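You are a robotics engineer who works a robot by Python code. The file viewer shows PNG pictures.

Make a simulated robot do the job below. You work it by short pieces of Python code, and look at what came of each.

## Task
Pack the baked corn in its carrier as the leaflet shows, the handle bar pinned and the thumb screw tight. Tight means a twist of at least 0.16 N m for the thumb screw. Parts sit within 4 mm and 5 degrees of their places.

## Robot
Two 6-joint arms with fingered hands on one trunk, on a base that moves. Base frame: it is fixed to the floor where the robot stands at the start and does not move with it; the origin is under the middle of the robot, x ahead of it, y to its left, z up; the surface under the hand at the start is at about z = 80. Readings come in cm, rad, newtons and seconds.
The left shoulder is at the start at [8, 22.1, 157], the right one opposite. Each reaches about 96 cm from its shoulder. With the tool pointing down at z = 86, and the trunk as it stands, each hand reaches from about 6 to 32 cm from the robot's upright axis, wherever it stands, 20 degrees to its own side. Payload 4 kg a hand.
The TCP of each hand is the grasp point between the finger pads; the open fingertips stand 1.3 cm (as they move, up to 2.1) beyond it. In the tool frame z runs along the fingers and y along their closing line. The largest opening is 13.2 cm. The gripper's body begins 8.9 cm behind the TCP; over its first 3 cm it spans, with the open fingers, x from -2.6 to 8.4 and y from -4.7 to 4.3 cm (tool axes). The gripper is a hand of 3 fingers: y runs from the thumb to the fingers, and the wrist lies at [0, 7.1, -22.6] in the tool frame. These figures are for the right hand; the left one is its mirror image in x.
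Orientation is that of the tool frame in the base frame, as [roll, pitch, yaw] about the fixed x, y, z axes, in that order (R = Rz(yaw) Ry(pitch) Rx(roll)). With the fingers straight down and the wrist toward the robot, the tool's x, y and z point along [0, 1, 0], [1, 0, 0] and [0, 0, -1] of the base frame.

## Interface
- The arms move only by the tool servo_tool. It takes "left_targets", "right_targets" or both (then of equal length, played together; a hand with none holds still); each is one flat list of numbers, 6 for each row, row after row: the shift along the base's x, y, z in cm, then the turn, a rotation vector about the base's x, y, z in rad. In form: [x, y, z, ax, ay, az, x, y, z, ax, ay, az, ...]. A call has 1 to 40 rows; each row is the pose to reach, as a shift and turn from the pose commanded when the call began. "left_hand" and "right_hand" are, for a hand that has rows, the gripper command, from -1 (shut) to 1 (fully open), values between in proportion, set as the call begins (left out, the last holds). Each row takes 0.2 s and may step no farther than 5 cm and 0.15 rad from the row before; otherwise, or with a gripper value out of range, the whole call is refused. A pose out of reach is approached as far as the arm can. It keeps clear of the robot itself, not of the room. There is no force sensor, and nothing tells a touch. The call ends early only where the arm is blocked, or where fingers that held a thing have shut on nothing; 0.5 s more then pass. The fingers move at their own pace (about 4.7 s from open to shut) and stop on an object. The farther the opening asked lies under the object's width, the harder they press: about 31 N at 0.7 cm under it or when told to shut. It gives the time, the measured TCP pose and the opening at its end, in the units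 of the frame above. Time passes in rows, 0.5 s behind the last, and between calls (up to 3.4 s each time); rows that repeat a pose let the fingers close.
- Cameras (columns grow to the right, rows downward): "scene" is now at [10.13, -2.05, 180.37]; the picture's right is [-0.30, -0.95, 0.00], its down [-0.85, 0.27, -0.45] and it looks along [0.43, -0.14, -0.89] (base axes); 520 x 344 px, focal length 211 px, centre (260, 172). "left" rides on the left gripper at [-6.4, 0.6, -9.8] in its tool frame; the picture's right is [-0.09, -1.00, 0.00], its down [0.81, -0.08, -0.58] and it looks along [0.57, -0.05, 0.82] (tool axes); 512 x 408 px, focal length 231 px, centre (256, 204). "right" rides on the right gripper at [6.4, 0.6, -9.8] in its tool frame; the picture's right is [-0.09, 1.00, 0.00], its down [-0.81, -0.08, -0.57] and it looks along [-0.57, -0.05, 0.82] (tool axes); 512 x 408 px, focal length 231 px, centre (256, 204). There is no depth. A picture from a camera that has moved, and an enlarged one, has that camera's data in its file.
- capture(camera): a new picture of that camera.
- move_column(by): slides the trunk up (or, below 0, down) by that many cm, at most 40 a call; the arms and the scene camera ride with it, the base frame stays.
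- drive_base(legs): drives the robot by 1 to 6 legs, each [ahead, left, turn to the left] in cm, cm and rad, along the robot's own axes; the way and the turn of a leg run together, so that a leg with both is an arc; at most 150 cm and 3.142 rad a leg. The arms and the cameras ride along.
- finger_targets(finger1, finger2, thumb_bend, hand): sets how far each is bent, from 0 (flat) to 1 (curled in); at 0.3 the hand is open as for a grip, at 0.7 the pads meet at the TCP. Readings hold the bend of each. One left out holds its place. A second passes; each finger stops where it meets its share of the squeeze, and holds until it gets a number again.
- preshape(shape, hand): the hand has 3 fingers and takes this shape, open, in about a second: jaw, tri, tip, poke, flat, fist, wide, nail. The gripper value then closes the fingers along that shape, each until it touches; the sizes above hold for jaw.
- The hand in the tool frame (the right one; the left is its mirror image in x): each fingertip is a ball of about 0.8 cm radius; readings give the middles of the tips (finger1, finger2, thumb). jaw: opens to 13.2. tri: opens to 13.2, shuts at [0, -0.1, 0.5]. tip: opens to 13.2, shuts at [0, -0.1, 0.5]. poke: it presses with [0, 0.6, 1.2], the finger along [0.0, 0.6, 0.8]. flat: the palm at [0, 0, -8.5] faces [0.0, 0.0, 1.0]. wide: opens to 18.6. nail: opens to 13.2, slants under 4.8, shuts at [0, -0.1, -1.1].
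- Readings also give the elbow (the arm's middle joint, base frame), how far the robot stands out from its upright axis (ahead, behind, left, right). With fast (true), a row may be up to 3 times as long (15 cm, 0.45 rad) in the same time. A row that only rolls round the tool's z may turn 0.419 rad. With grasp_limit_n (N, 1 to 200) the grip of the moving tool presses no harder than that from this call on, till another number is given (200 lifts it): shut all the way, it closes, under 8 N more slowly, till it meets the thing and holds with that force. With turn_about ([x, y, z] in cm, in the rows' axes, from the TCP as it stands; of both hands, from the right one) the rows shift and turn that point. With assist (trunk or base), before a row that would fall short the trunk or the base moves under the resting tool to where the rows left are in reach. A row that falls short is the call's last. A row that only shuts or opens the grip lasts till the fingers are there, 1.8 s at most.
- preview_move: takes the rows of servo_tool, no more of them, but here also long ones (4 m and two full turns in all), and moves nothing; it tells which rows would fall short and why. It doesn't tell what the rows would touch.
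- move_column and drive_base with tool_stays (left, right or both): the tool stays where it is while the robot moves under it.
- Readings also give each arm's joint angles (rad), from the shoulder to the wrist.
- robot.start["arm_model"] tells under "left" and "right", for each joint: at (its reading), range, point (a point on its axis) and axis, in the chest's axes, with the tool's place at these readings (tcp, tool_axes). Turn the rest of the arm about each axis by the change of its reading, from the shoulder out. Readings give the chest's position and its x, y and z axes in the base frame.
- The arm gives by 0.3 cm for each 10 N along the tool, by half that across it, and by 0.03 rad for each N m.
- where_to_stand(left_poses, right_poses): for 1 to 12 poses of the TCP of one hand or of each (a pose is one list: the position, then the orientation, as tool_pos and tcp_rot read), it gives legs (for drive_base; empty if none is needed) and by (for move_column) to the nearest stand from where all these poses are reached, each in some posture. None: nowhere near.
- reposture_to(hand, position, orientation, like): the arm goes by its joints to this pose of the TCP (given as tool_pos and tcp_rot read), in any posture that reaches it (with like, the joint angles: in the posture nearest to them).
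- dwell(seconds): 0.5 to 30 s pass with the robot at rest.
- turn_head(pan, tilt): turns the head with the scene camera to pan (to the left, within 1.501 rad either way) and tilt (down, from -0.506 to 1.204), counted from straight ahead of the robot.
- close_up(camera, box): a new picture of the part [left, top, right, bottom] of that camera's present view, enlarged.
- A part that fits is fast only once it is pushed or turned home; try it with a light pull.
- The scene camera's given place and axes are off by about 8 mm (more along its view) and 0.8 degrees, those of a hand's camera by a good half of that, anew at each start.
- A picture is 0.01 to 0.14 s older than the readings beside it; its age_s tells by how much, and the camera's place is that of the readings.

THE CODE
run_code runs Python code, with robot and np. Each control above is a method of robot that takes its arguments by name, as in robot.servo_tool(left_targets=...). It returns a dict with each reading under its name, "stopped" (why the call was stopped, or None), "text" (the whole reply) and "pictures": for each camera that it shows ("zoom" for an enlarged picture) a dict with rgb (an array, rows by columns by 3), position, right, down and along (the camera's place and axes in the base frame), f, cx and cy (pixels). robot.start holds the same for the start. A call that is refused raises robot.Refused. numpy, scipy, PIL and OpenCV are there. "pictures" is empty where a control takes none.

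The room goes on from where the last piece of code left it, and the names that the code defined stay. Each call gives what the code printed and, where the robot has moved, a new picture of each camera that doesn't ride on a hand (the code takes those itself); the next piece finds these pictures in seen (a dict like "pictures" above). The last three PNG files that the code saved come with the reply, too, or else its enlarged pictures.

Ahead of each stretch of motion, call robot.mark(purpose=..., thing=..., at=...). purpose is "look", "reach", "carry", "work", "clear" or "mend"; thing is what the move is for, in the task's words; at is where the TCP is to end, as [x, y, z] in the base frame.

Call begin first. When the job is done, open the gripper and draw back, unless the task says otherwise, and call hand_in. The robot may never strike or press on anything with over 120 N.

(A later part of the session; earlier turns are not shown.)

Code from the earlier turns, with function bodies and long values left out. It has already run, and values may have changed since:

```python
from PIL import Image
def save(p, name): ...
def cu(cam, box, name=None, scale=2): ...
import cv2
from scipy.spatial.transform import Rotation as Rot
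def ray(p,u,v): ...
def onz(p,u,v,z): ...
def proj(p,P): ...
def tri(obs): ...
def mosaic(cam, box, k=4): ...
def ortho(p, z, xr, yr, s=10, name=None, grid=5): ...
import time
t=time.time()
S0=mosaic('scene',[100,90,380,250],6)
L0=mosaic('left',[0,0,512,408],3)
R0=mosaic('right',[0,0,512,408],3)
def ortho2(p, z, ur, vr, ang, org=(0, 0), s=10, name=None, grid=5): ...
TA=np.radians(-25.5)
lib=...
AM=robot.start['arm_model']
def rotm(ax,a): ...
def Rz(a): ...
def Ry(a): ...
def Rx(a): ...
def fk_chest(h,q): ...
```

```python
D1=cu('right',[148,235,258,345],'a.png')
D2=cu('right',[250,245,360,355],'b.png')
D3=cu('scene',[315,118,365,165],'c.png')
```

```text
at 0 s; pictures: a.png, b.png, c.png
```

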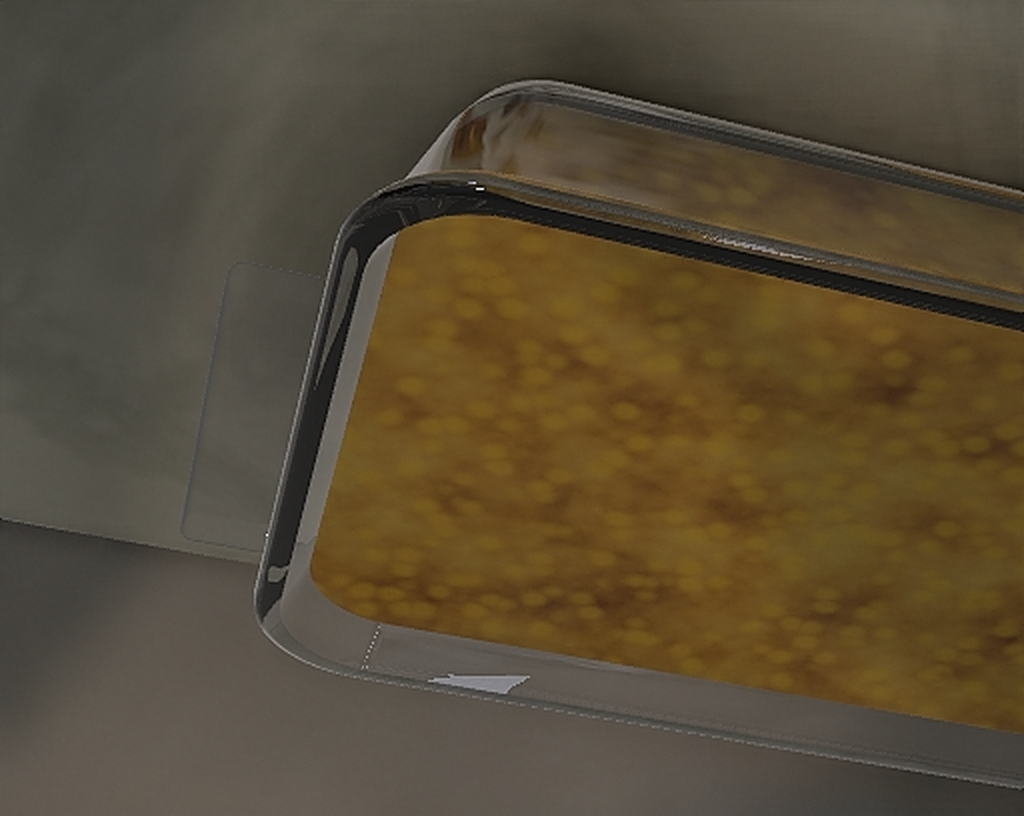

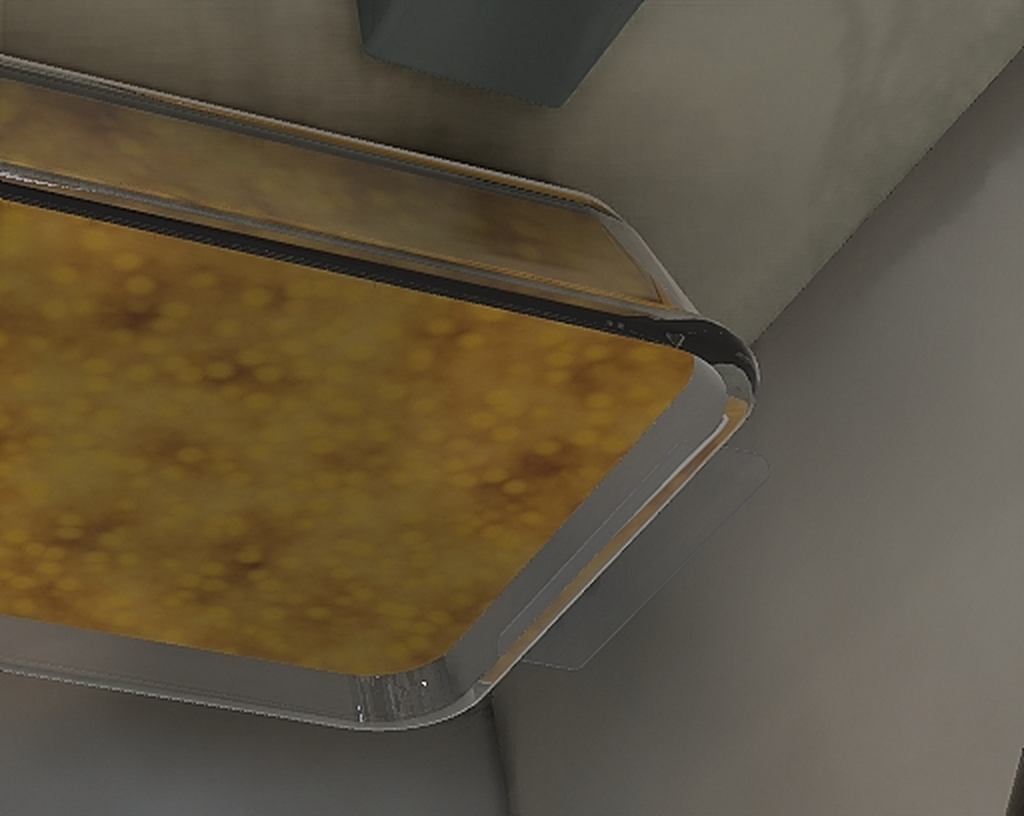

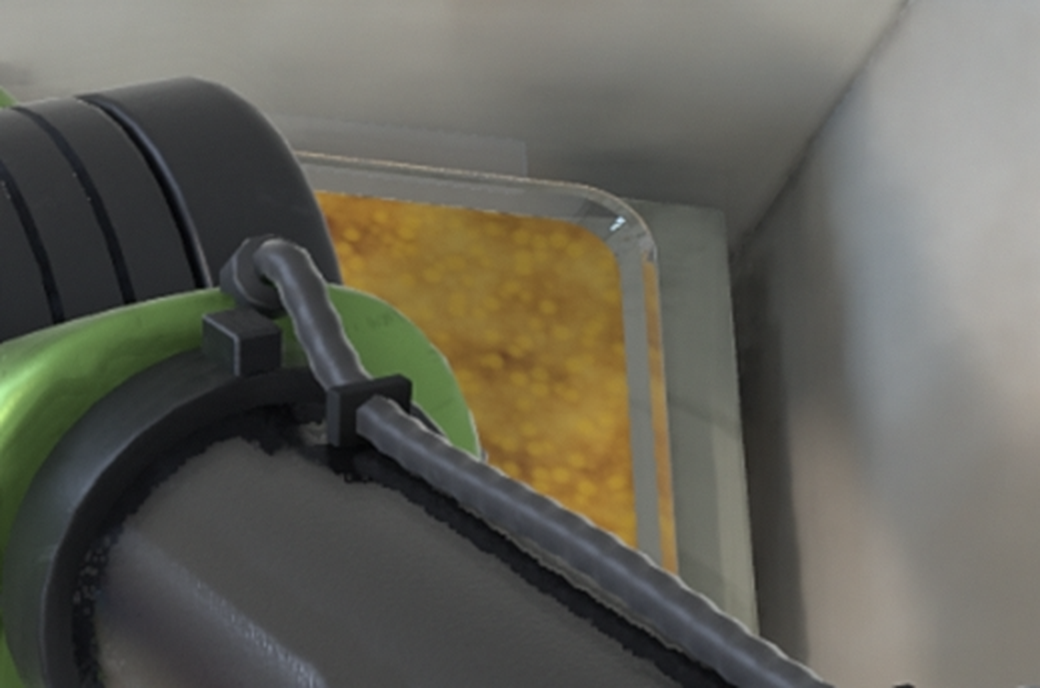

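```python
RT=Rz(TA)
def toT(P): return np.asarray(P)@RT
def frT(P): return np.asarray(P,float)@RT.T
X,e=tri([(D2,290,334),(D3,262.5,71)]);print('lug corner',toT(X),e)
for z in [84,84.5,85,85.5]:
    print(z,[toT(onz(p,u/2,v/2,z))[:2] for p,u,v in [(D2,580,668),(D2,772,455),(D1,232,262),(D1,180,538)]])
print('bottom edge',toT(onz(D1,620/2,92/2,80)),toT(onz(D2,560/2,185/2,80)))
print('table back edge',toT(onz(D2,760/2,335/2,80)),toT(onz(D2,1020/2,55/2,80)), 'right edge',toT(onz(D1,0,520/2,80)),toT(onz(D1,250/2,562/2,80)))
print('table corner scene',toT(onz(D3,724/2,211/2,80)))
ortho2(R0,85,(52,98),(-42,0),TA,s=22,name='a.png',grid=2)
C0=cu('scene',[197,98,275,150],'b.png')
C1=cu('scene',[197,118,275,170],'c.png')
```

```text
lug corner [ 92.468 -31.863  85.204] [0.8791578791825866, 0.8791578791826007]
84 [array([ 95.241, -34.814]), array([ 94.513, -23.415]), array([ 62.407, -24.326]), array([ 62.607, -35.727])]
84.5 [array([ 94.637, -33.912]), array([ 93.924, -22.747]), array([ 62.475, -23.639]), array([ 62.671, -34.807])]
85 [array([ 94.033, -33.01 ]), array([ 93.335, -22.078]), array([ 62.544, -22.952]), array([ 62.736, -33.886])]
85.5 [array([ 93.43 , -32.108]), array([ 92.746, -21.41 ]), array([ 62.612, -22.265]), array([ 62.8  , -32.966])]
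bottom edge [ 69.547 -20.479  80.   ] [ 87.624 -20.131  80.   ]
table back edge [ 95.752 -23.822  80.   ] [ 95.605 -12.133  80.   ] right edge [ 57.027 -43.974  80.   ] [ 64.216 -43.674  80.   ]
table corner scene [ 93.396 -41.535  80.   ]
at 0 s; pictures: a.png, b.png, c.png
```

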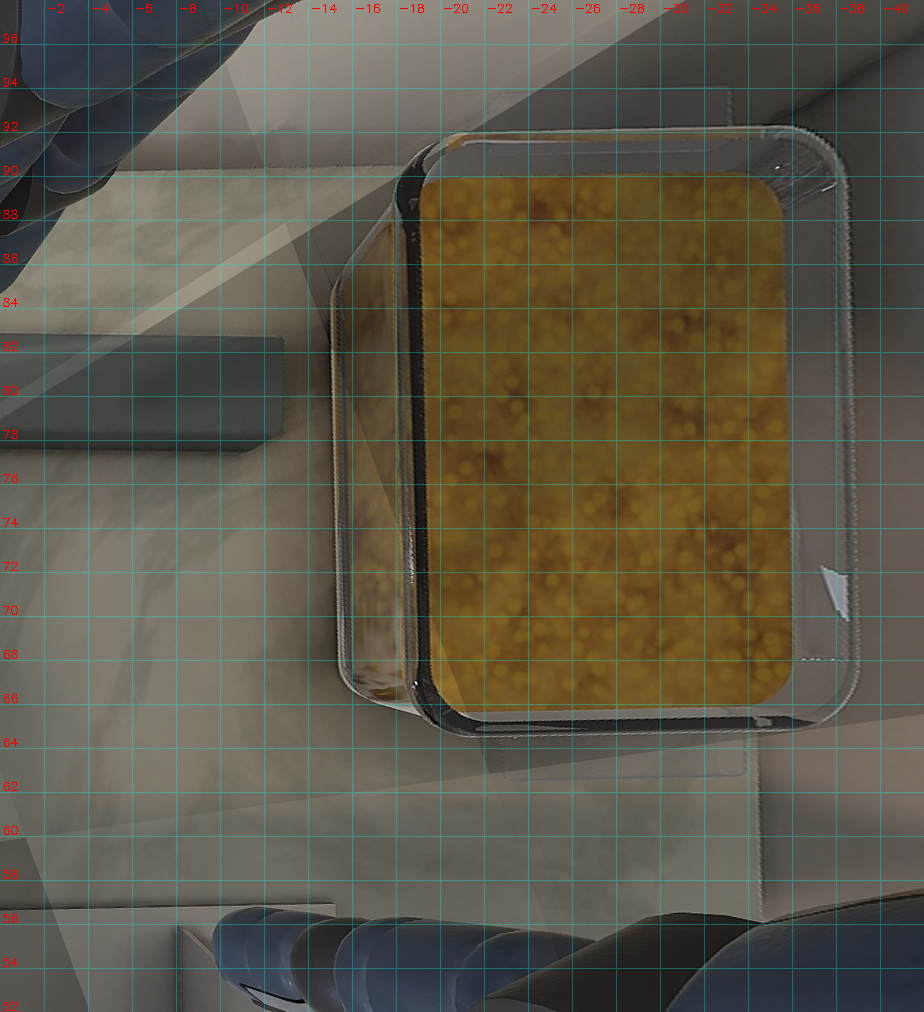

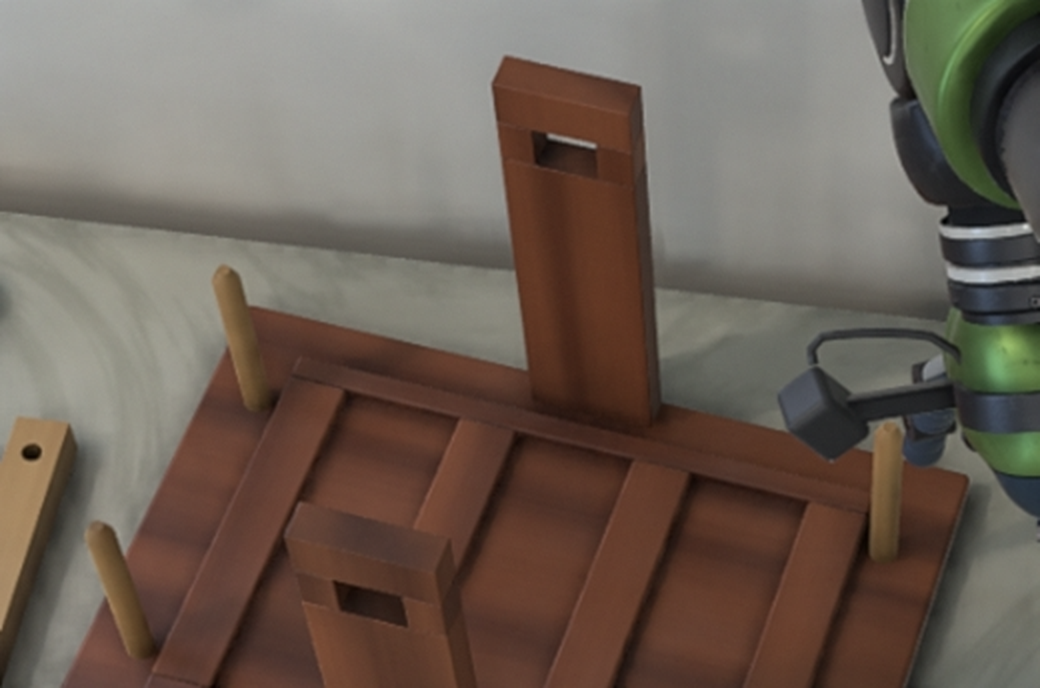

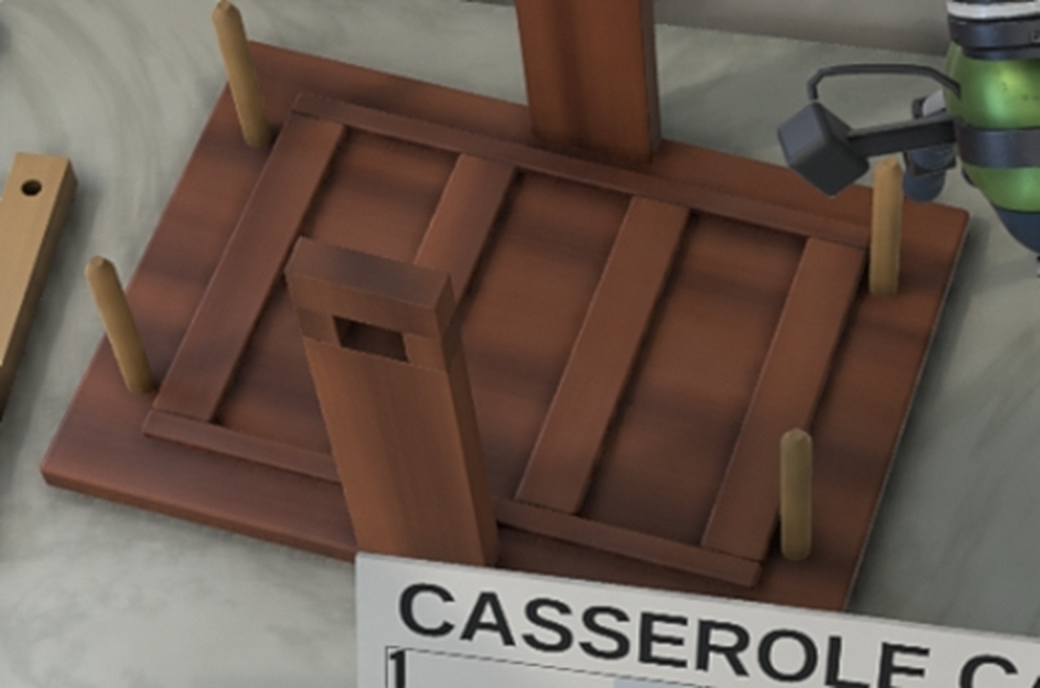

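```python
def planline(p,u,v):
    o,d=ray(p,u,v); return toT(o)[:2],toT(d)[:2]
for a,b in [((735,260),(490,710)),((905,10),(508,810))]:
    o1,d1=planline(D3,a[0]/2,a[1]/2);o2,d2=planline(D2,b[0]/2,b[1]/2)
    s=np.linalg.solve(np.c_[d1,-d2],o2-o1);print('room corner',o1+s[0]*d1)
sc=robot.start['pictures']['scene']
print('base front',onz(sc,262,253,25),onz(sc,262,253,35),'chest',onz(sc,260,291,150),onz(sc,260,291,80))
def crop(p,box,name=None,k=4,step=20,marks=None):
    l,t,r,b=[int(x) for x in box]
    im=Image.fromarray(np.asarray(p['rgb']).astype(np.uint8)).crop((l,t,r,b)).resize((int((r-l)*k),int((b-t)*k)),Image.BICUBIC)
    im=np.array(im)
    if step:
        ov=im.copy()
        for x in range(int(np.ceil(l/step)*step),r,step):
            cv2.line(ov,(int((x-l)*k),0),(int((x-l)*k),im.shape[0]),(0,255,255),1)
        for y in range(int(np.ceil(t/step)*step),b,step):
            cv2.line(ov,(0,int((y-t)*k)),(im.shape[1],int((y-t)*k)),(0,255,255),1)
        im=cv2.addWeighted(im,.8,ov,.2,0)
        for x in range(int(np.ceil(l/step)*step),r,step): cv2.putText(im,str(x),(int((x-l)*k)+2,11),0,0.38,(255,60,60),1)
        for y in range(int(np.ceil(t/step)*step),b,step): cv2.putText(im,str(y),(2,int((y-t)*k)-2),0,0.38,(255,60,60),1)
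    if marks is not None:
        for u,v in marks: cv2.drawMarker(im,(int((u-l)*k),int((v-t)*k)),(0,255,0),cv2.MARKER_CROSS,9,1)
    if name: Image.fromarray(im).save(name)
    return im
K0=cu('scene',[128,145,208,198],'a.png')
K1=cu('scene',[165,118,245,171],'b.png')
p=cu('scene',[180,215,380,344],'c.png')
```

```text
room corner [ 98.783 -46.088]
room corner [ 99.035 -46.33 ]
base front [24.268 -8.097 25.   ] [23.358 -7.708 35.   ] chest [  8.706  -1.634 150.   ] [ 5.423 -0.675 80.   ]
at 0 s; pictures: a.png, b.png, c.png
```

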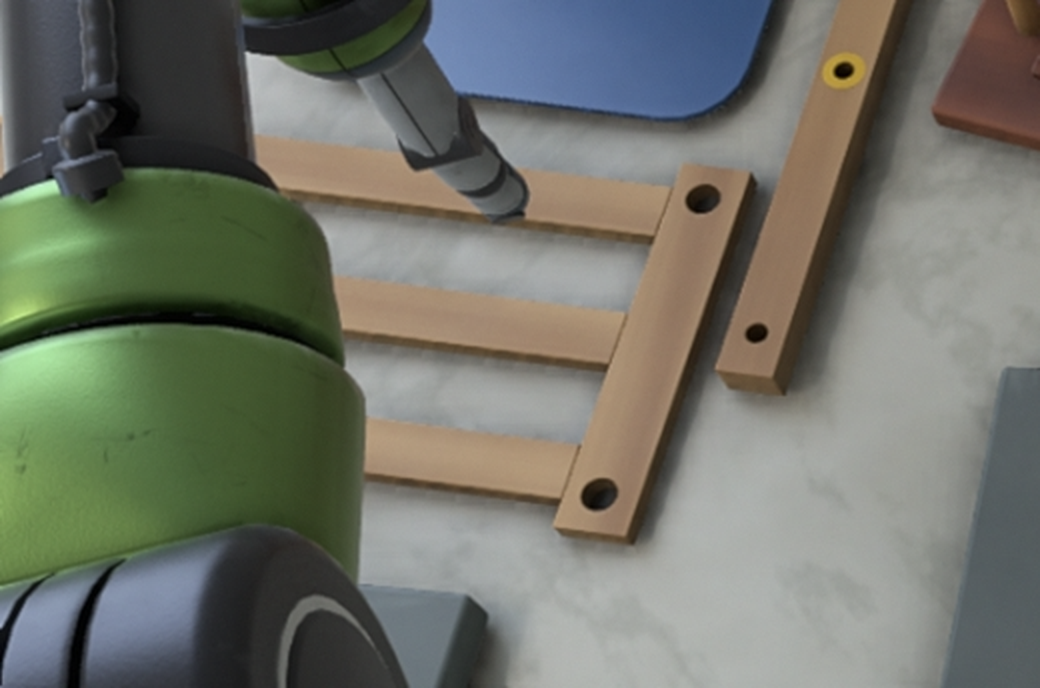

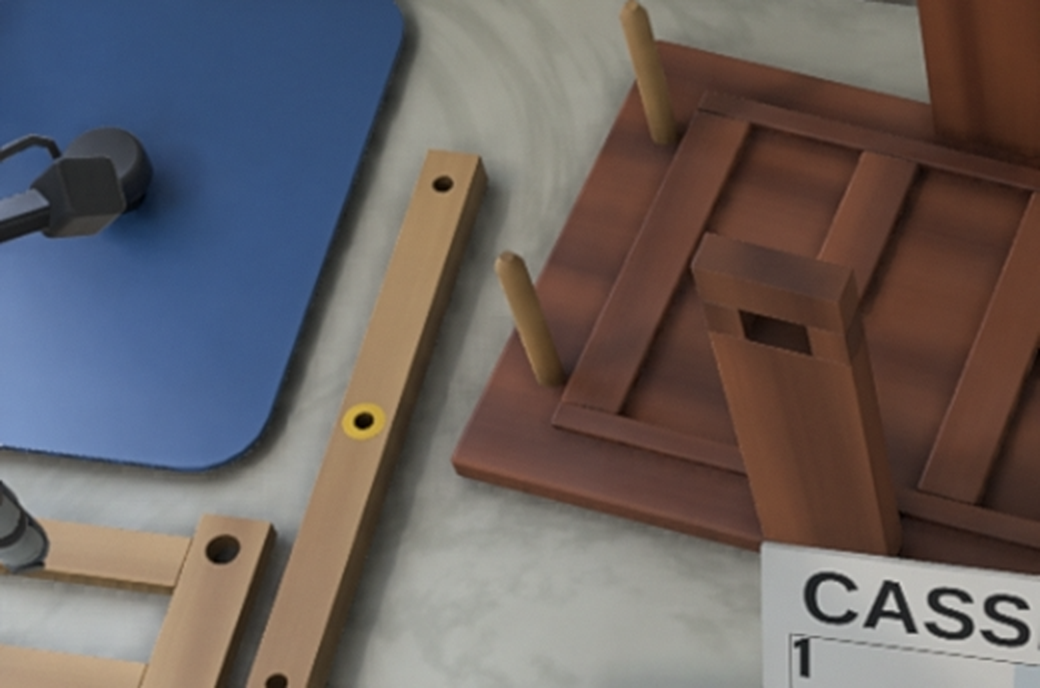

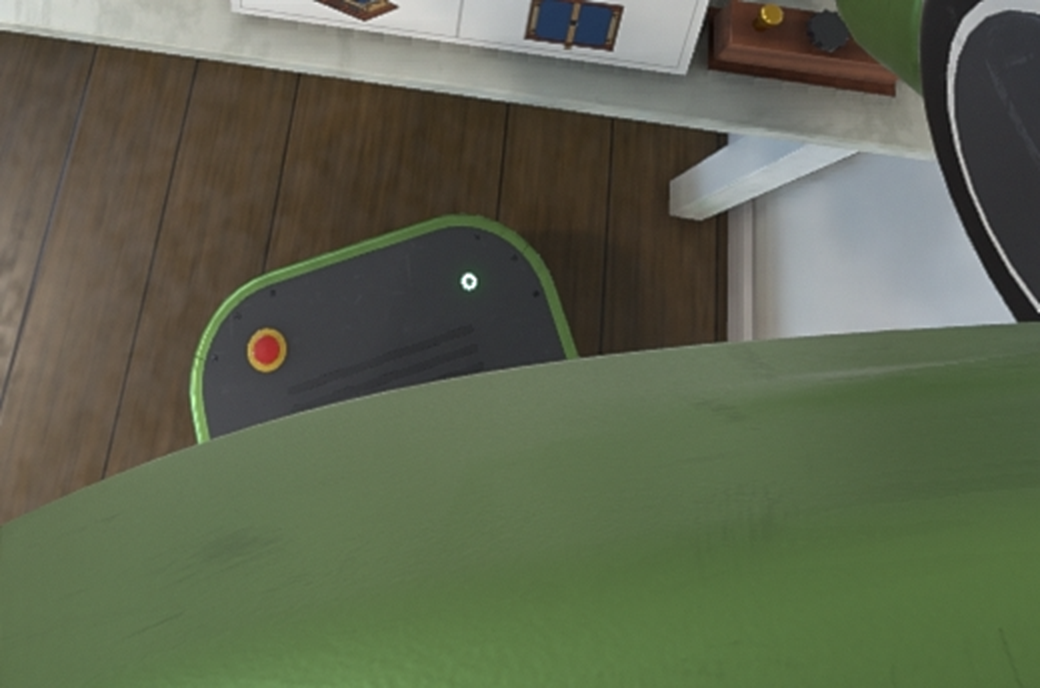

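```python
from scipy.optimize import least_squares
CAL={c:np.zeros(6) for c in ['scene','left','right']}
def camR(p): return np.c_[p['right'],p['down'],p['along']].astype(float)
def cor(p,cam=None,cal=None,dv=None):
    cam=cam or p['cam']; c=(cal or CAL)[cam]
    if dv is not None: c=c+dv
    R=camR(p); U,_,Vt=np.linalg.svd(R); R=U@Vt
    q=dict(p); q['position']=np.array(p['position'])+R@c[:3]
    R2=R@Rot.from_rotvec(c[3:]).as_matrix()
    q['right'],q['down'],q['along']=R2.T
    return q
OBS=[]  # (view id, pic (no rgb), name, u, v)
def addobs(p,cam,vid,d,scale=1):
    q={k:v for k,v in p.items() if k!='rgb'}; q['cam']=cam
    for n,(u,v) in d.items(): OBS.append((vid,q,n,u/scale,v/scale))
addobs(K0,'scene','s0',dict(rFR=(703,199),rNR=(599,494),bN=(756.5,333),bC=(843.5,70.5),rcFRo=(752,172),rcNRo=(629,535),rcNRi=(555,527),rcFRi=(682,164),bcNL=(716,371),bcNR=(773,377)),2)
addobs(L0,'left','l0',dict(rFR=(955,240),rNR=(1227.5,451.5),bN=(1166.5,228),bC=(883.5,15),rcFRo=(951,178),rcFRi=(905,248),rcNRo=(1298,446),rcNRi=(1229,502),bcNL=(1183,291),bcNR=(1239,229),rFL=(690.5,644),rNL=(844,776.5)))
addobs(R0,'right','r0',dict(dNR=(869,43),dFR=(1325,357),baseFR=(1212,413),p3FR=(1286,204)))
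addobs(C1,'scene','s0',dict(dNR=(796,433),dFR=(889,162),baseFR=(968,213),p3FR=(807,237),dNL=(98,259)),2)
addobs(K1,'scene','s0',dict(dFL=(631,4),bF=(442,184)),2)
addobs(D2,'right','r0',dict(lugFR=(580,668)),2); addobs(D3,'scene','s0',dict(lugFR=(525,142)),2)
PTS={}; DV={}
def BA(extra=None,verbose=True):
    from collections import defaultdict
    by=defaultdict(list)
    for o in OBS: by[o[2]].append(o)
    names=[n for n in by if len({o[0] for o in by[n]})>=2]
    obs=[o for o in OBS if o[2] in names]
    vids=sorted({o[0] for o in obs}); cams=['scene','left','right']
    X0=np.array([tri([(cor(o[1]),o[3],o[4]) for o in by[n]])[0] for n in names])
    Rn=[]; 
    for o in obs:
        U,_,Vt=np.linalg.svd(camR(o[1])); Rn.append(U@Vt)
    Rn=np.array(Rn); Pn=np.array([o[1]['position'] for o in obs],float)
    dm=np.array([[(o[3]-o[1]['cx'])/o[1]['f'],(o[4]-o[1]['cy'])/o[1]['f']] for o in obs])
    ci=np.array([cams.index(o[1]['cam']) for o in obs]); vi=np.array([vids.index(o[0]) for o in obs]); pi=np.array([names.index(o[2]) for o in obs])
    sig=np.where(ci==0,0.0007,0.002)[:,None]
    pr=np.array([.5,.5,.8,.008,.008,.008]+[.28,.28,.45,.0046,.0046,.0046]*2)
    nv=len(vids)
    def res(x):
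        cal=x[:18].reshape(3,6); dv=x[18:18+6*nv].reshape(nv,6); X=x[18+6*nv:].reshape(-1,3)
        c=cal[ci]+dv[vi]
        loc=np.einsum('nji,nj->ni',Rn,X[pi]-Pn)-c[:,:3]
        loc=Rot.from_rotvec(c[:,3:]).inv().apply(loc)
        r=[((loc[:,:2]/loc[:,2:]-dm)/sig).ravel(), x[:18]/pr,(dv/np.array([.03]*3+[.001]*3)).ravel()]
        if extra: r.append(np.array(extra(dict(zip(names,X)))))
        return np.concatenate(r)
    x0=np.r_[np.concatenate([CAL[c] for c in cams]),np.zeros(6*nv),X0.ravel()]
    s=least_squares(res,x0,x_scale='jac',loss='soft_l1',f_scale=2.5)
    cov=np.linalg.inv(s.jac.T@s.jac); sd=np.sqrt(np.diag(cov))
    for i,c in enumerate(cams):
        CAL[c]=s.x[6*i:6*i+6]
        if verbose: print(c,CAL[c][:3],np.degrees(CAL[c][3:]),'+-',sd[6*i:6*i+3],np.degrees(sd[6*i+3:6*i+6]))
    for i,v in enumerate(vids): DV[v]=s.x[18+6*i:24+6*i]
    X=s.x[18+6*nv:].reshape(-1,3); r=res(s.x)[:2*len(obs)].reshape(-1,2)
    for i,n in enumerate(names):
        PTS[n]=X[i]
        if verbose: print('%8s'%n,toT(X[i]).round(2),sd[18+6*nv+3*i:21+6*nv+3*i].round(2),' '.join('%s:%.1f'%(obs[j][0],np.linalg.norm(r[j])) for j in np.where(pi==i)[0]))
BA()
# analytic IK (T frame, level chest)
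LIM=np.array(AM['left']['range'])
UA=np.array([3.93-0.14,-37.49]); FA=np.array([-3.67-0.13,-34.21])
WT=np.array([0,7.075,-22.56])
RTOOL0=np.array([[0,.766,.643],[1,0,0],[0,.643,-.766]])
def shoulder(h,st):
    u,v,hd,z=st; return np.array([u,v,z])+Rz(hd)@np.array([7.9,22.08 if h=='left' else -22.08,0.0])
def rot2(a,vv): return np.array([vv[0]*np.cos(a)-vv[1]*np.sin(a), vv[0]*np.sin(a)+vv[1]*np.cos(a)])
def ik(h,st,P,R,flip=False):
    S=shoulder(h,st); W=np.asarray(P)+R@WT; d=W-S
    az=np.arctan2(d[1],d[0]); r=np.hypot(d[0],d[1]); D=np.hypot(r,d[2])
    a,b=np.linalg.norm(UA),np.linalg.norm(FA)
    c=(D*D-a*a-b*b)/(2*a*b)
    if c>=1: return None
    aU=np.arctan2(UA[0],-UA[1]); aF=np.arctan2(FA[0],-FA[1])
    e=np.arccos(c); q3=e+aU-aF
    w=UA+rot2(q3,FA); q1=np.arctan2(r,-d[2])-np.arctan2(w[0],-w[1])
    q0=(az-st[2]+np.pi)%(2*np.pi)-np.pi
    M=(Rz(az)@Ry(-(q1+q3))).T@R@RTOOL0.T   # = Rz(a)Ry(b)Rz(c), b=-q5
    bb=np.arccos(np.clip(M[2,2],-1,1)); aa=np.arctan2(M[1,2],M[0,2]); cc=np.arctan2(M[2,1],-M[2,0])
    if flip: bb=-bb; aa=(aa+2*np.pi)%(2*np.pi)-np.pi; cc=(cc+2*np.pi)%(2*np.pi)-np.pi
    sg=1 if h=='left' else -1
    q=np.array([sg*q0,q1,0,q3,sg*aa,-bb,sg*cc])
    E2=rot2(q1,UA); E=S+np.array([np.cos(az)*E2[0],np.sin(az)*E2[0],E2[1]])
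    mg=np.minimum(q-LIM[:,0],LIM[:,1]-q); mg[2]=9; mg[3]=min(mg[3],e-0.2)
    return dict(q=q,S=S,E=E,W=W,margin=mg.min(),D=D)
def poseT(rd,h): return toT(rd[h+'_tool_pos']), RT.T@Rot.from_euler('xyz',rd[h+'_tcp_rot']).as_matrix()
for h in ['left','right']:
    s=ik(h,(0,0,-TA,157),*poseT(robot.start,h)); print(s['q'],robot.start[h+'_joint angles'],frT(s['E']),robot.start[h+'_elbow'])
```

```text
scene [ 0.126 -0.282  0.755] [ 0.378  0.639 -0.716] +- [0.422 0.451 0.723] [0.246 0.237 0.24 ]
left [0.112 0.273 0.389] [-0.143  0.025  0.077] +- [0.248 0.276 0.451] [0.259 0.254 0.24 ]
right [0.055 0.221 0.136] [ 0.122 -0.059  0.285] +- [0.257 0.259 0.383] [0.239 0.248 0.25 ]
     rFR [60.98 50.41 81.37] [0.41 0.35 0.72] s0:0.1 l0:0.1
     rNR [47.51 50.13 81.51] [0.32 0.38 0.62] s0:0.7 l0:0.5
      bN [54.94 45.93 82.27] [0.34 0.33 0.63] s0:0.5 l0:0.3
      bC [67.56 46.18 82.12] [0.46 0.31 0.71] s0:0.5 l0:0.3
   rcFRo [62.49 48.85 81.37] [0.42 0.34 0.72] s0:0.8 l0:0.5
   rcNRo [46.03 48.54 81.44] [0.31 0.37 0.61] s0:0.5 l0:0.3
   rcNRi [45.93 51.45 81.42] [0.32 0.4  0.62] s0:0.1 l0:0.1
   rcFRi [62.57 51.84 81.21] [0.45 0.36 0.77] s0:0.3 l0:0.2
    bcNL [53.05 47.01 82.26] [0.33 0.34 0.62] s0:0.2 l0:0.1
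    bcNR [53.14 44.77 82.2 ] [0.33 0.33 0.62] s0:0.4 l0:0.2
     dNR [67.31 10.95 90.76] [0.27 0.29 0.49] r0:0.1 s0:0.2
     dFR [81.73  9.35 89.2 ] [1.47 0.72 2.02] r0:0.0 s0:0.1
  baseFR [86.19  6.19 80.63] [0.72 0.54 1.15] r0:0.3 s0:0.5
    p3FR [81.7  12.65 83.52] [0.97 0.4  1.44] r0:0.1 s0:0.2
   lugFR [ 93.8  -33.08  85.04] [0.39 0.76 0.6 ] r0:0.5 s0:0.5
[ 0.     0.665  0.     0.937  0.001 -1.8   -0.001] [0.0, 0.639, 0.0, 0.99, 0.0, -1.826, 0.0] [ 34.012  22.092 129.834] [33.52, 22.3, 129.14]
[ 0.07   0.82   0.     0.475 -0.049 -1.994 -0.074] [0.07, 0.784, 0.0, 0.548, -0.051, -2.026, -0.077] [ 37.828 -24.173 134.201] [37.02, -24.05, 133.21]
at 0 s; pictures: none, as the robot has not moved
```

```python
def Rphi(phi,ty=0,tx=0):
    a=np.radians(phi); y=-np.array([np.cos(a),np.sin(a),0]); z=np.array([0,0,-1.]); x=np.cross(y,z)
    return np.c_[x,y,z]@Ry(np.radians(ty))@Rx(np.radians(tx))
S0['cam']='scene'; L0['cam']='left'; R0['cam']='right'
CC=np.array([76.3,24.0,0]); PSI=np.radians(-7.5)
def toC(P): return (np.asarray(P,float)-CC)@Rz(PSI)
def frC(P): return np.asarray(P,float)@Rz(PSI).T+CC
def spheres(h,s,P,R,gap=5):
    S,E,W=s['S'],s['E'],s['W']; out=[]
    for t in np.linspace(0.2,0.85,5): out.append((*(S+t*(E-S)),6))
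    out.append((*E,7.5))
    az=np.arctan2(*(W-S)[[1,0]]); f=s['q'][1]+s['q'][3]
    d=np.array([np.cos(az)*np.sin(f),np.sin(az)*np.sin(f),-np.cos(f)])
    for l,r in [(5,3.6),(9,3.6),(13,3.6),(17,4),(21,4.8),(26,5.3)]: out.append((*(W-l*d),r))
    out.append((*W,5.3))
    m=1 if h=='right' else -1
    for p,r in [((0,3.5,-18.3),3.5),((0,0,-13.5),3.8),((0,2.2,-9.5),2.8),((0,-2.2,-9.5),2.5),((m*6.6,0.6,-10),2.0)]:
        out.append((*(P+R@np.array(p)),r))
    return np.array(out)
def dbox(Pl,lo,hi):
    d=np.maximum(np.maximum(lo-Pl,Pl-hi),0); return np.linalg.norm(d,axis=-1)
LF=dict(u0=35.0,u1=51.5,z1=104.5,v0=-21,v1=22.5)
def clear(sp):
    P=sp[:,:3]; r=sp[:,3]; o={}
    o['wall']=min((98.5-P[:,0]-r).min(),(P[:,1]+46-r).min())
    d=np.array([LF['u1']-LF['u0'],LF['z1']-80]);L=np.linalg.norm(d);d/=L
    rel=P[:,[0,2]]-[LF['u0'],80]; Pl=np.c_[rel@d,P[:,1],rel@np.array([-d[1],d[0]])]
    o['leaf']=(dbox(Pl,np.array([0,LF['v0'],-.3]),np.array([L,LF['v1'],0]))-r).min()
    Pc=toC(P); Pc[:,0]=abs(Pc[:,0])
    o['upr']=(dbox(Pc,np.array([10,-3,80]),np.array([11.7,3,98.5]))-r).min()
    return o
def ev(h,st,P,R):
    s=ik(h,st,P,R)
    if s is None: return None
    s['sp']=spheres(h,s,np.array(P,float),R); s['cl']=clear(s['sp']); return s
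def score(h,st,P,R):
    s=ev(h,st,P,R)
    if s is None: return -9
    return min(s['margin']*30,s['cl']['wall']*1.5,s['cl']['leaf'],6)
# overlay on the start picture
im=S0['rgb'].copy()
for h in ['left','right']:
    P,R=poseT(robot.start,h); s=ev(h,(0.3,0.1,-TA,156.7),P,R)
    c=cor(S0)
    for x in s['sp']:
        X=frT(x[:3]); uv=proj(c,X); w=(X-c['position'])@c['along']
        cv2.circle(im,(int(uv[0]),int(uv[1])),int(x[3]*c['f']/w),(255,0,255),1)
Image.fromarray(im).save('a.png')
ortho2(cor(S0),81.8,(25,100),(-50,90),TA,s=10,name='b.png')
tasks={
'A':('left',[((47,33,81.3),274),((47,33,95),274)]),
'B':('left',[((40,61,81.3),360),((40,61,92),360)]),
'B180':('left',[((40,61,81.3),180),((40,61,86),180)]),
'rack':('left',[((54,65,81.3),360),((54,65,93),360)]),
'pm':('left',[((76.3,24,83),262.5),((76.3,24,94),262.5)]),
'pl':('left',[((77.3,32,83),262.5),((77.3,32,94),262.5)]),
'rp':('left',[((76.3,24,84),352.5),((76.3,24,93),352.5)]),
'C':('right',[((84.5,-10,81.3),360),((84.5,-10,94),360)]),
'C180':('right',[((84.5,-10,81.3),180),((84.5,-10,85),180)]),
'pr':('right',[((75.3,16,83),262.5),((75.3,16,94),262.5)]),
'pr82':('right',[((75.3,16,83),82.5),((75.3,16,94),82.5)]),
}
def table(tasks,stands,zs=np.arange(124,159,2)):
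    for b in stands:
        line='%-14s'%str(b)
        for n,(h,ps) in tasks.items():
            sc=np.array([min(score(h,(b[0],b[1],np.radians(b[2]),z),P,Rphi(*np.atleast_1d(ph))) for P,ph in ps) for z in zs])
            ok=zs[sc>2.0]
            line+=' %s:%.1f%s'%(n,sc.max(),('[%d-%d]'%(ok.min(),ok.max())) if len(ok) else '')
        print(line)
table(tasks,[(17,v,hd) for v in [0,4,8,14,20] for hd in [-15,-5,5]])
```

```text
(17, 0, -15)   A:-2.0 B:2.9[138-158] B180:6.0[144-158] rack:6.0[128-156] pm:6.0[152-158] pl:3.5[152-154] rp:3.8[156-158] C:1.5 C180:-9.0 pr:-9.0 pr82:-0.2
(17, 0, -5)    A:0.2 B:6.0[136-158] B180:6.0[146-158] rack:6.0[126-156] pm:6.0[150-154] pl:2.8[150-150] rp:4.4[156-158] C:3.2[148-148] C180:-9.0 pr:-9.0 pr82:1.4
(17, 0, 5)     A:2.0[158-158] B:6.0[132-158] B180:6.0[148-158] rack:6.0[124-156] pm:6.0[146-150] pl:2.4[146-146] rp:3.4[154-158] C:4.0[150-152] C180:-7.4 pr:-8.1 pr82:4.2[148-148]
(17, 4, -15)   A:0.1 B:3.1[138-158] B180:6.0[146-158] rack:6.0[128-158] pm:6.0[152-158] pl:4.3[152-156] rp:2.8[156-158] C:1.3 C180:-9.0 pr:-9.0 pr82:1.6
(17, 4, -5)    A:2.6[158-158] B:6.0[136-158] B180:6.0[148-158] rack:6.0[128-158] pm:6.0[148-154] pl:5.0[148-152] rp:0.8 C:1.4 C180:-9.0 pr:-6.9 pr82:3.9[146-146]
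(17, 4, 5)     A:4.4[156-158] B:6.0[134-158] B180:6.0[150-158] rack:6.0[124-158] pm:6.0[144-150] pl:4.5[146-148] rp:-0.3 C:1.1 C180:-6.4 pr:-5.9 pr82:4.4[148-150]
(17, 8, -15)   A:3.0[158-158] B:3.3[138-158] B180:6.0[148-158] rack:6.0[130-158] pm:6.0[148-158] pl:6.0[150-156] rp:-1.3 C:-1.0 C180:-9.0 pr:-6.3 pr82:1.5
(17, 8, -5)    A:5.5[154-158] B:6.0[136-158] B180:6.0[150-158] rack:6.0[128-158] pm:6.0[144-156] pl:6.0[146-154] rp:-3.0 C:-1.0 C180:-9.0 pr:-4.8 pr82:4.2[148-148]
(17, 8, 5)     A:6.0[152-158] B:6.0[134-158] B180:6.0[152-158] rack:6.0[126-158] pm:6.0[140-152] pl:5.5[144-150] rp:-3.9 C:-1.7 C180:-7.1 pr:-4.2 pr82:5.1[150-152]
(17, 14, -15)  A:6.0[148-158] B:3.8[138-158] B180:6.0[150-158] rack:6.0[130-158] pm:6.0[142-158] pl:6.0[146-158] rp:-0.9 C:-3.8 C180:-9.0 pr:-3.8 pr82:3.7[146-146]
(17, 14, -5)   A:6.0[146-158] B:6.0[134-158] B180:6.0[152-158] rack:6.0[128-158] pm:6.0[140-156] pl:6.0[144-154] rp:0.3 C:-3.3 C180:-9.0 pr:-2.1 pr82:4.2[148-150]
(17, 14, 5)    A:6.0[144-158] B:6.0[132-158] B180:5.3[154-158] rack:6.0[126-158] pm:6.0[136-150] pl:6.0[140-150] rp:0.9 C:-2.1 C180:-7.1 pr:-1.1 pr82:5.3[152-156]
(17, 20, -15)  A:6.0[144-158] B:4.6[136-158] B180:6.0[152-158] rack:6.0[130-158] pm:6.0[138-158] pl:6.0[142-158] rp:4.8[142-158] C:-0.3 C180:-9.0 pr:-1.3 pr82:4.0[148-148]
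(17, 20, -5)   A:6.0[142-158] B:6.0[138-158] B180:5.1[154-158] rack:6.0[128-158] pm:6.0[134-154] pl:6.0[140-154] rp:5.6[138-158] C:0.6 C180:-9.0 pr:0.3 pr82:4.7[150-152]
(17, 20, 5)    A:6.0[138-158] B:6.0[138-158] B180:3.5[158-158] rack:6.0[126-158] pm:6.0[132-150] pl:6.0[136-150] rp:5.5[136-156] C:2.1[152-152] C180:-6.1 pr:0.8 pr82:6.0[152-156]
at 0 s; pictures: a.png, b.png
```

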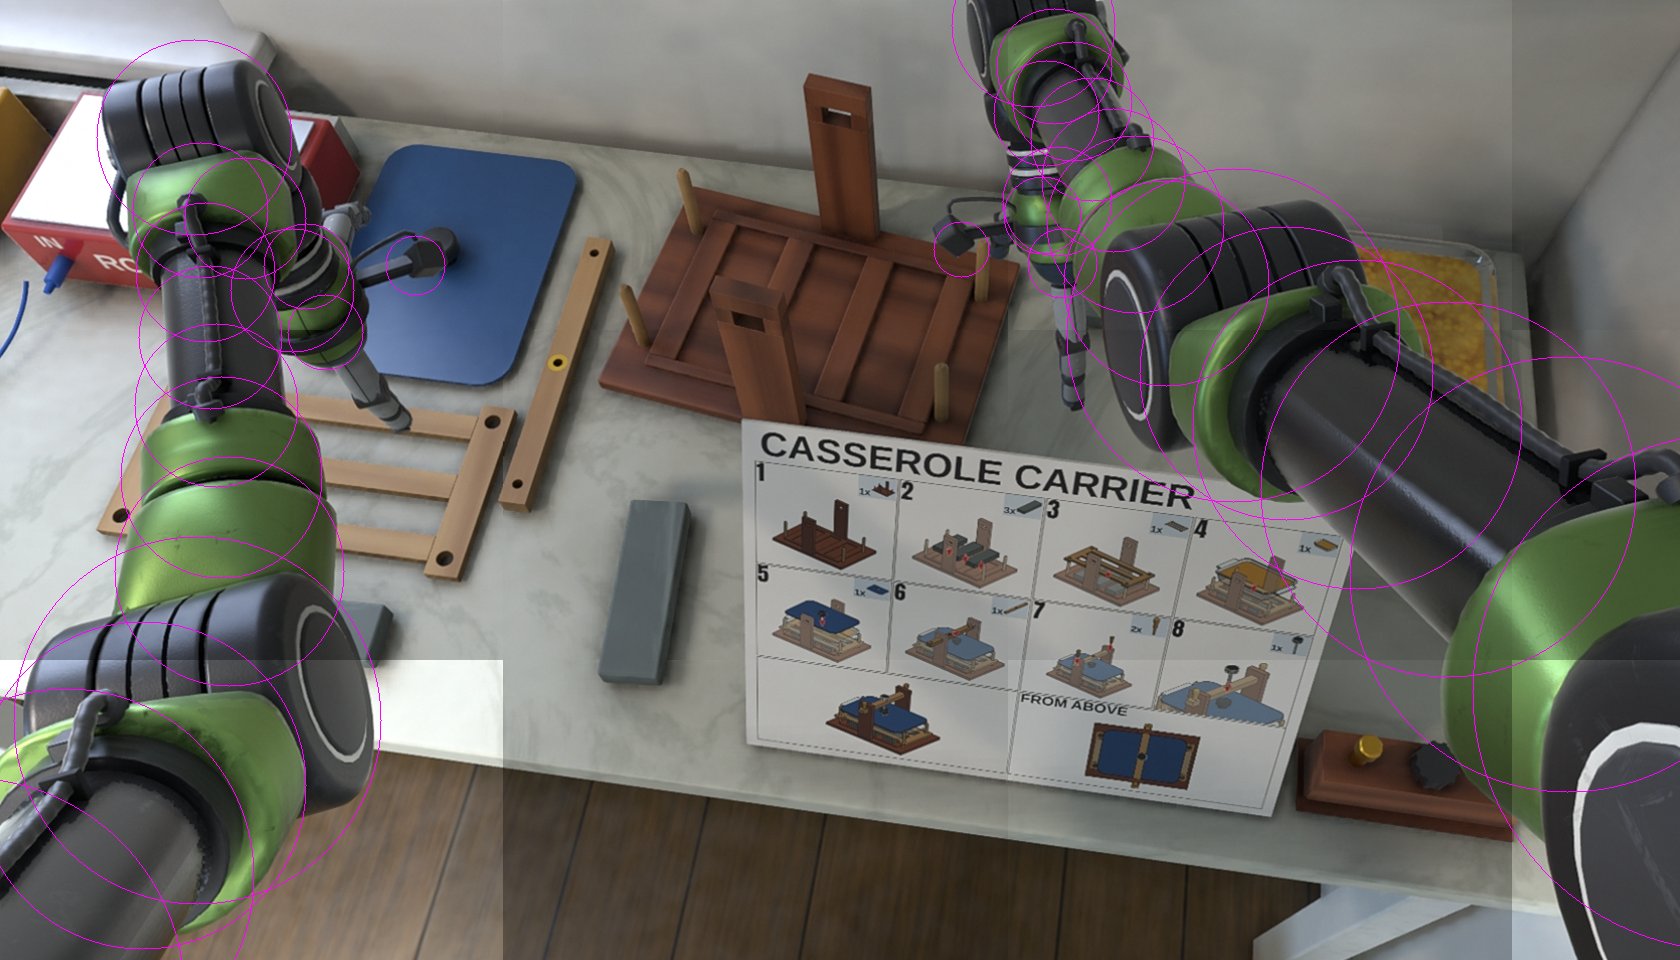

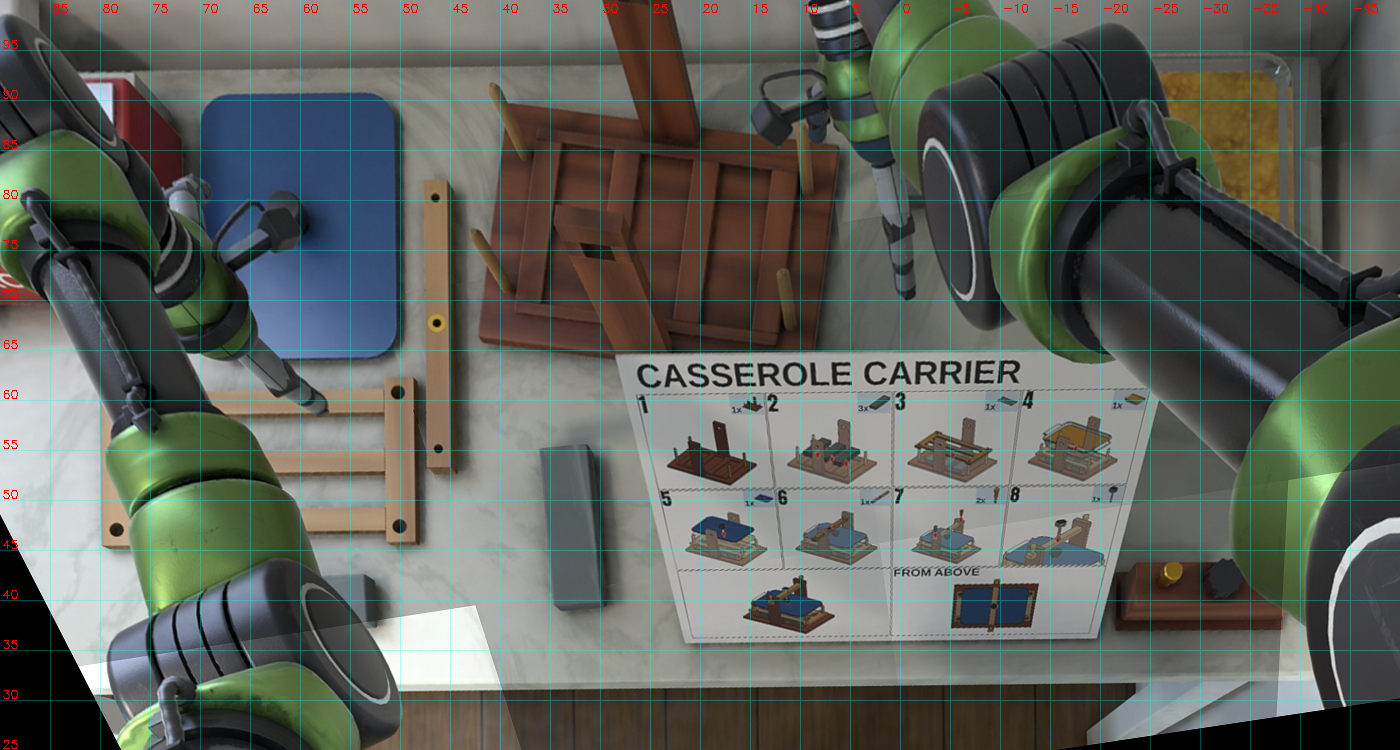

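```python
CC=np.array([75.9,24.4,0]); PSI=np.radians(-7.3)
tasks['rack180']=('left',[((54,65,81.3),180),((54,65,91),180)])
tasks['rp180']=('left',[((76,24.4,84),172.5),((76,24.4,91),172.5)])
table(tasks,[(19,v,hd) for v in [0,16,22,28,40] for hd in [-25,-10,0,10]])
Pw=frT([77.5,-10,82]); 
r=robot.where_to_stand(right_poses=[list(frT([90,-10,81.5]))+list(Rot.from_matrix(RT@Rphi(180)).as_euler('xyz'))]); print(r['text'])
```

```text
(19, 0, -25)   A:-4.9 B:-5.9 B180:3.5[140-158] rack:2.8[130-154] pm:5.3[154-158] pl:3.3[156-158] rp:3.5[156-158] C:-0.6 C180:-9.0 pr:-9.0 pr82:-1.3 rack180:3.2[148-148] rp180:-1.6
(19, 0, -10)   A:-1.6 B:5.4[138-158] B180:6.0[144-158] rack:6.0[128-156] pm:6.0[152-158] pl:3.6[152-154] rp:3.7[156-158] C:2.8[148-148] C180:-9.0 pr:-9.0 pr82:1.7 rack180:2.4[150-150] rp180:-3.8
(19, 0, 0)     A:0.5 B:6.0[136-158] B180:6.0[146-158] rack:6.0[126-156] pm:6.0[150-154] pl:3.2[150-152] rp:3.9[156-158] C:4.5[150-152] C180:-7.3 pr:-7.8 pr82:4.6[146-148] rack180:0.4 rp180:-5.6
(19, 0, 10)    A:2.3[158-158] B:6.0[132-158] B180:6.0[148-158] rack:6.0[124-156] pm:6.0[146-150] pl:2.5[146-146] rp:3.0[154-158] C:4.4[152-156] C180:-4.3 pr:-6.4 pr82:5.6[150-152] rack180:-0.6 rp180:-6.4
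(19, 16, -25)  A:6.0[152-158] B:-6.9 B180:6.0[146-158] rack:6.0[134-158] pm:6.0[144-158] pl:6.0[150-158] rp:-0.4 C:-2.7 C180:-9.0 pr:-3.4 pr82:3.0[144-144] rack180:3.6[156-158] rp180:-2.2
(19, 16, -10)  A:6.0[144-158] B:6.0[138-158] B180:6.0[150-158] rack:6.0[130-158] pm:6.0[140-158] pl:6.0[144-158] rp:2.2[158-158] C:-2.2 C180:-9.0 pr:-2.3 pr82:3.8[150-152] rack180:1.5 rp180:-3.1
(19, 16, 0)    A:6.0[142-158] B:6.0[134-158] B180:6.0[154-158] rack:6.0[128-158] pm:6.0[138-154] pl:6.0[142-154] rp:2.8[154-158] C:-1.2 C180:-7.2 pr:-0.8 pr82:5.0[152-156] rack180:0.6 rp180:-6.3
(19, 16, 10)   A:6.0[142-158] B:6.0[134-158] B180:4.5[156-158] rack:6.0[126-158] pm:6.0[134-150] pl:6.0[138-150] rp:3.0[154-158] C:0.5 C180:-5.3 pr:0.0 pr82:6.0[154-158] rack180:0.5 rp180:-8.4
(19, 22, -25)  A:6.0[146-158] B:-7.6 B180:6.0[146-158] rack:6.0[132-158] pm:6.0[140-158] pl:6.0[146-158] rp:5.9[136-158] C:0.5 C180:-9.0 pr:-1.7 pr82:3.5[146-146] rack180:1.5 rp180:-1.1
(19, 22, -10)  A:6.0[144-158] B:6.0[138-158] B180:6.0[152-158] rack:6.0[130-158] pm:6.0[136-158] pl:6.0[140-158] rp:6.0[130-158] C:1.6 C180:-9.0 pr:0.3 pr82:4.4[150-154] rack180:-0.6 rp180:-3.6
(19, 22, 0)    A:6.0[140-158] B:6.0[140-158] B180:4.4[156-158] rack:6.0[128-158] pm:6.0[132-154] pl:6.0[138-154] rp:6.0[128-158] C:3.0[150-152] C180:-5.9 pr:1.3 pr82:5.9[152-158] rack180:-1.5 rp180:-6.3
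(19, 22, 10)   A:6.0[136-158] B:6.0[138-158] B180:2.8[158-158] rack:6.0[126-158] pm:6.0[130-148] pl:6.0[134-150] rp:6.0[126-156] C:4.9[152-156] C180:-3.9 pr:3.0[154-156] pr82:5.9[154-158] rack180:-1.6 rp180:-7.9
(19, 28, -25)  A:6.0[146-158] B:-8.9 B180:6.0[148-158] rack:6.0[136-158] pm:6.0[136-158] pl:6.0[140-158] rp:6.0[124-158] C:-0.3 C180:-9.0 pr:1.0 pr82:2.5[146-146] rack180:-0.4 rp180:-1.5
(19, 28, -10)  A:6.0[142-158] B:6.0[142-158] B180:4.9[156-158] rack:6.0[136-158] pm:6.0[130-156] pl:6.0[136-158] rp:6.0[124-158] C:2.2[146-146] C180:-9.0 pr:2.3[148-148] pr82:5.6[152-154] rack180:-2.5 rp180:-5.3
(19, 28, 0)    A:6.0[138-158] B:6.0[142-158] B180:2.7[158-158] rack:6.0[134-158] pm:6.0[128-152] pl:6.0[134-154] rp:6.0[124-158] C:3.9[150-150] C180:-7.8 pr:3.4[152-154] pr82:5.4[154-158] rack180:-3.2 rp180:-7.3
(19, 28, 10)   A:6.0[134-158] B:6.0[142-158] B180:1.3 rack:6.0[128-158] pm:6.0[124-146] pl:6.0[130-148] rp:6.0[124-154] C:5.3[152-154] C180:-3.9 pr:4.9[152-158] pr82:5.6[154-158] rack180:-3.3 rp180:-9.0
(19, 40, -25)  A:6.0[140-158] B:-20.2 B180:4.8[156-158] rack:6.0[144-158] pm:6.0[126-156] pl:6.0[132-158] rp:6.0[124-158] C:-1.9 C180:-9.0 pr:3.0[144-144] pr82:3.0[146-146] rack180:-3.6 rp180:-3.8
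(19, 40, -10)  A:6.0[134-158] B:6.0[146-158] B180:2.1[158-158] rack:6.0[142-158] pm:6.0[124-150] pl:6.0[128-154] rp:6.0[124-154] C:0.6 C180:-9.0 pr:4.8[150-152] pr82:4.1[150-154] rack180:-4.9 rp180:-7.2
(19, 40, 0)    A:6.0[128-158] B:5.5[144-158] B180:1.0 rack:2.0 pm:6.0[124-144] pl:6.0[124-148] rp:6.0[124-150] C:2.0 C180:-9.0 pr:5.7[152-156] pr82:5.9[152-158] rack180:-5.2 rp180:-8.6
(19, 40, 10)   A:6.0[128-158] B:6.0[144-158] B180:0.1 rack:-0.9 pm:6.0[124-138] pl:6.0[124-142] rp:6.0[124-144] C:4.9[146-148] C180:-5.9 pr:6.0[154-158] pr82:6.0[154-158] rack180:-5.0 rp180:-9.0
legs: None
by: None
at 0 s; pictures: scene
```

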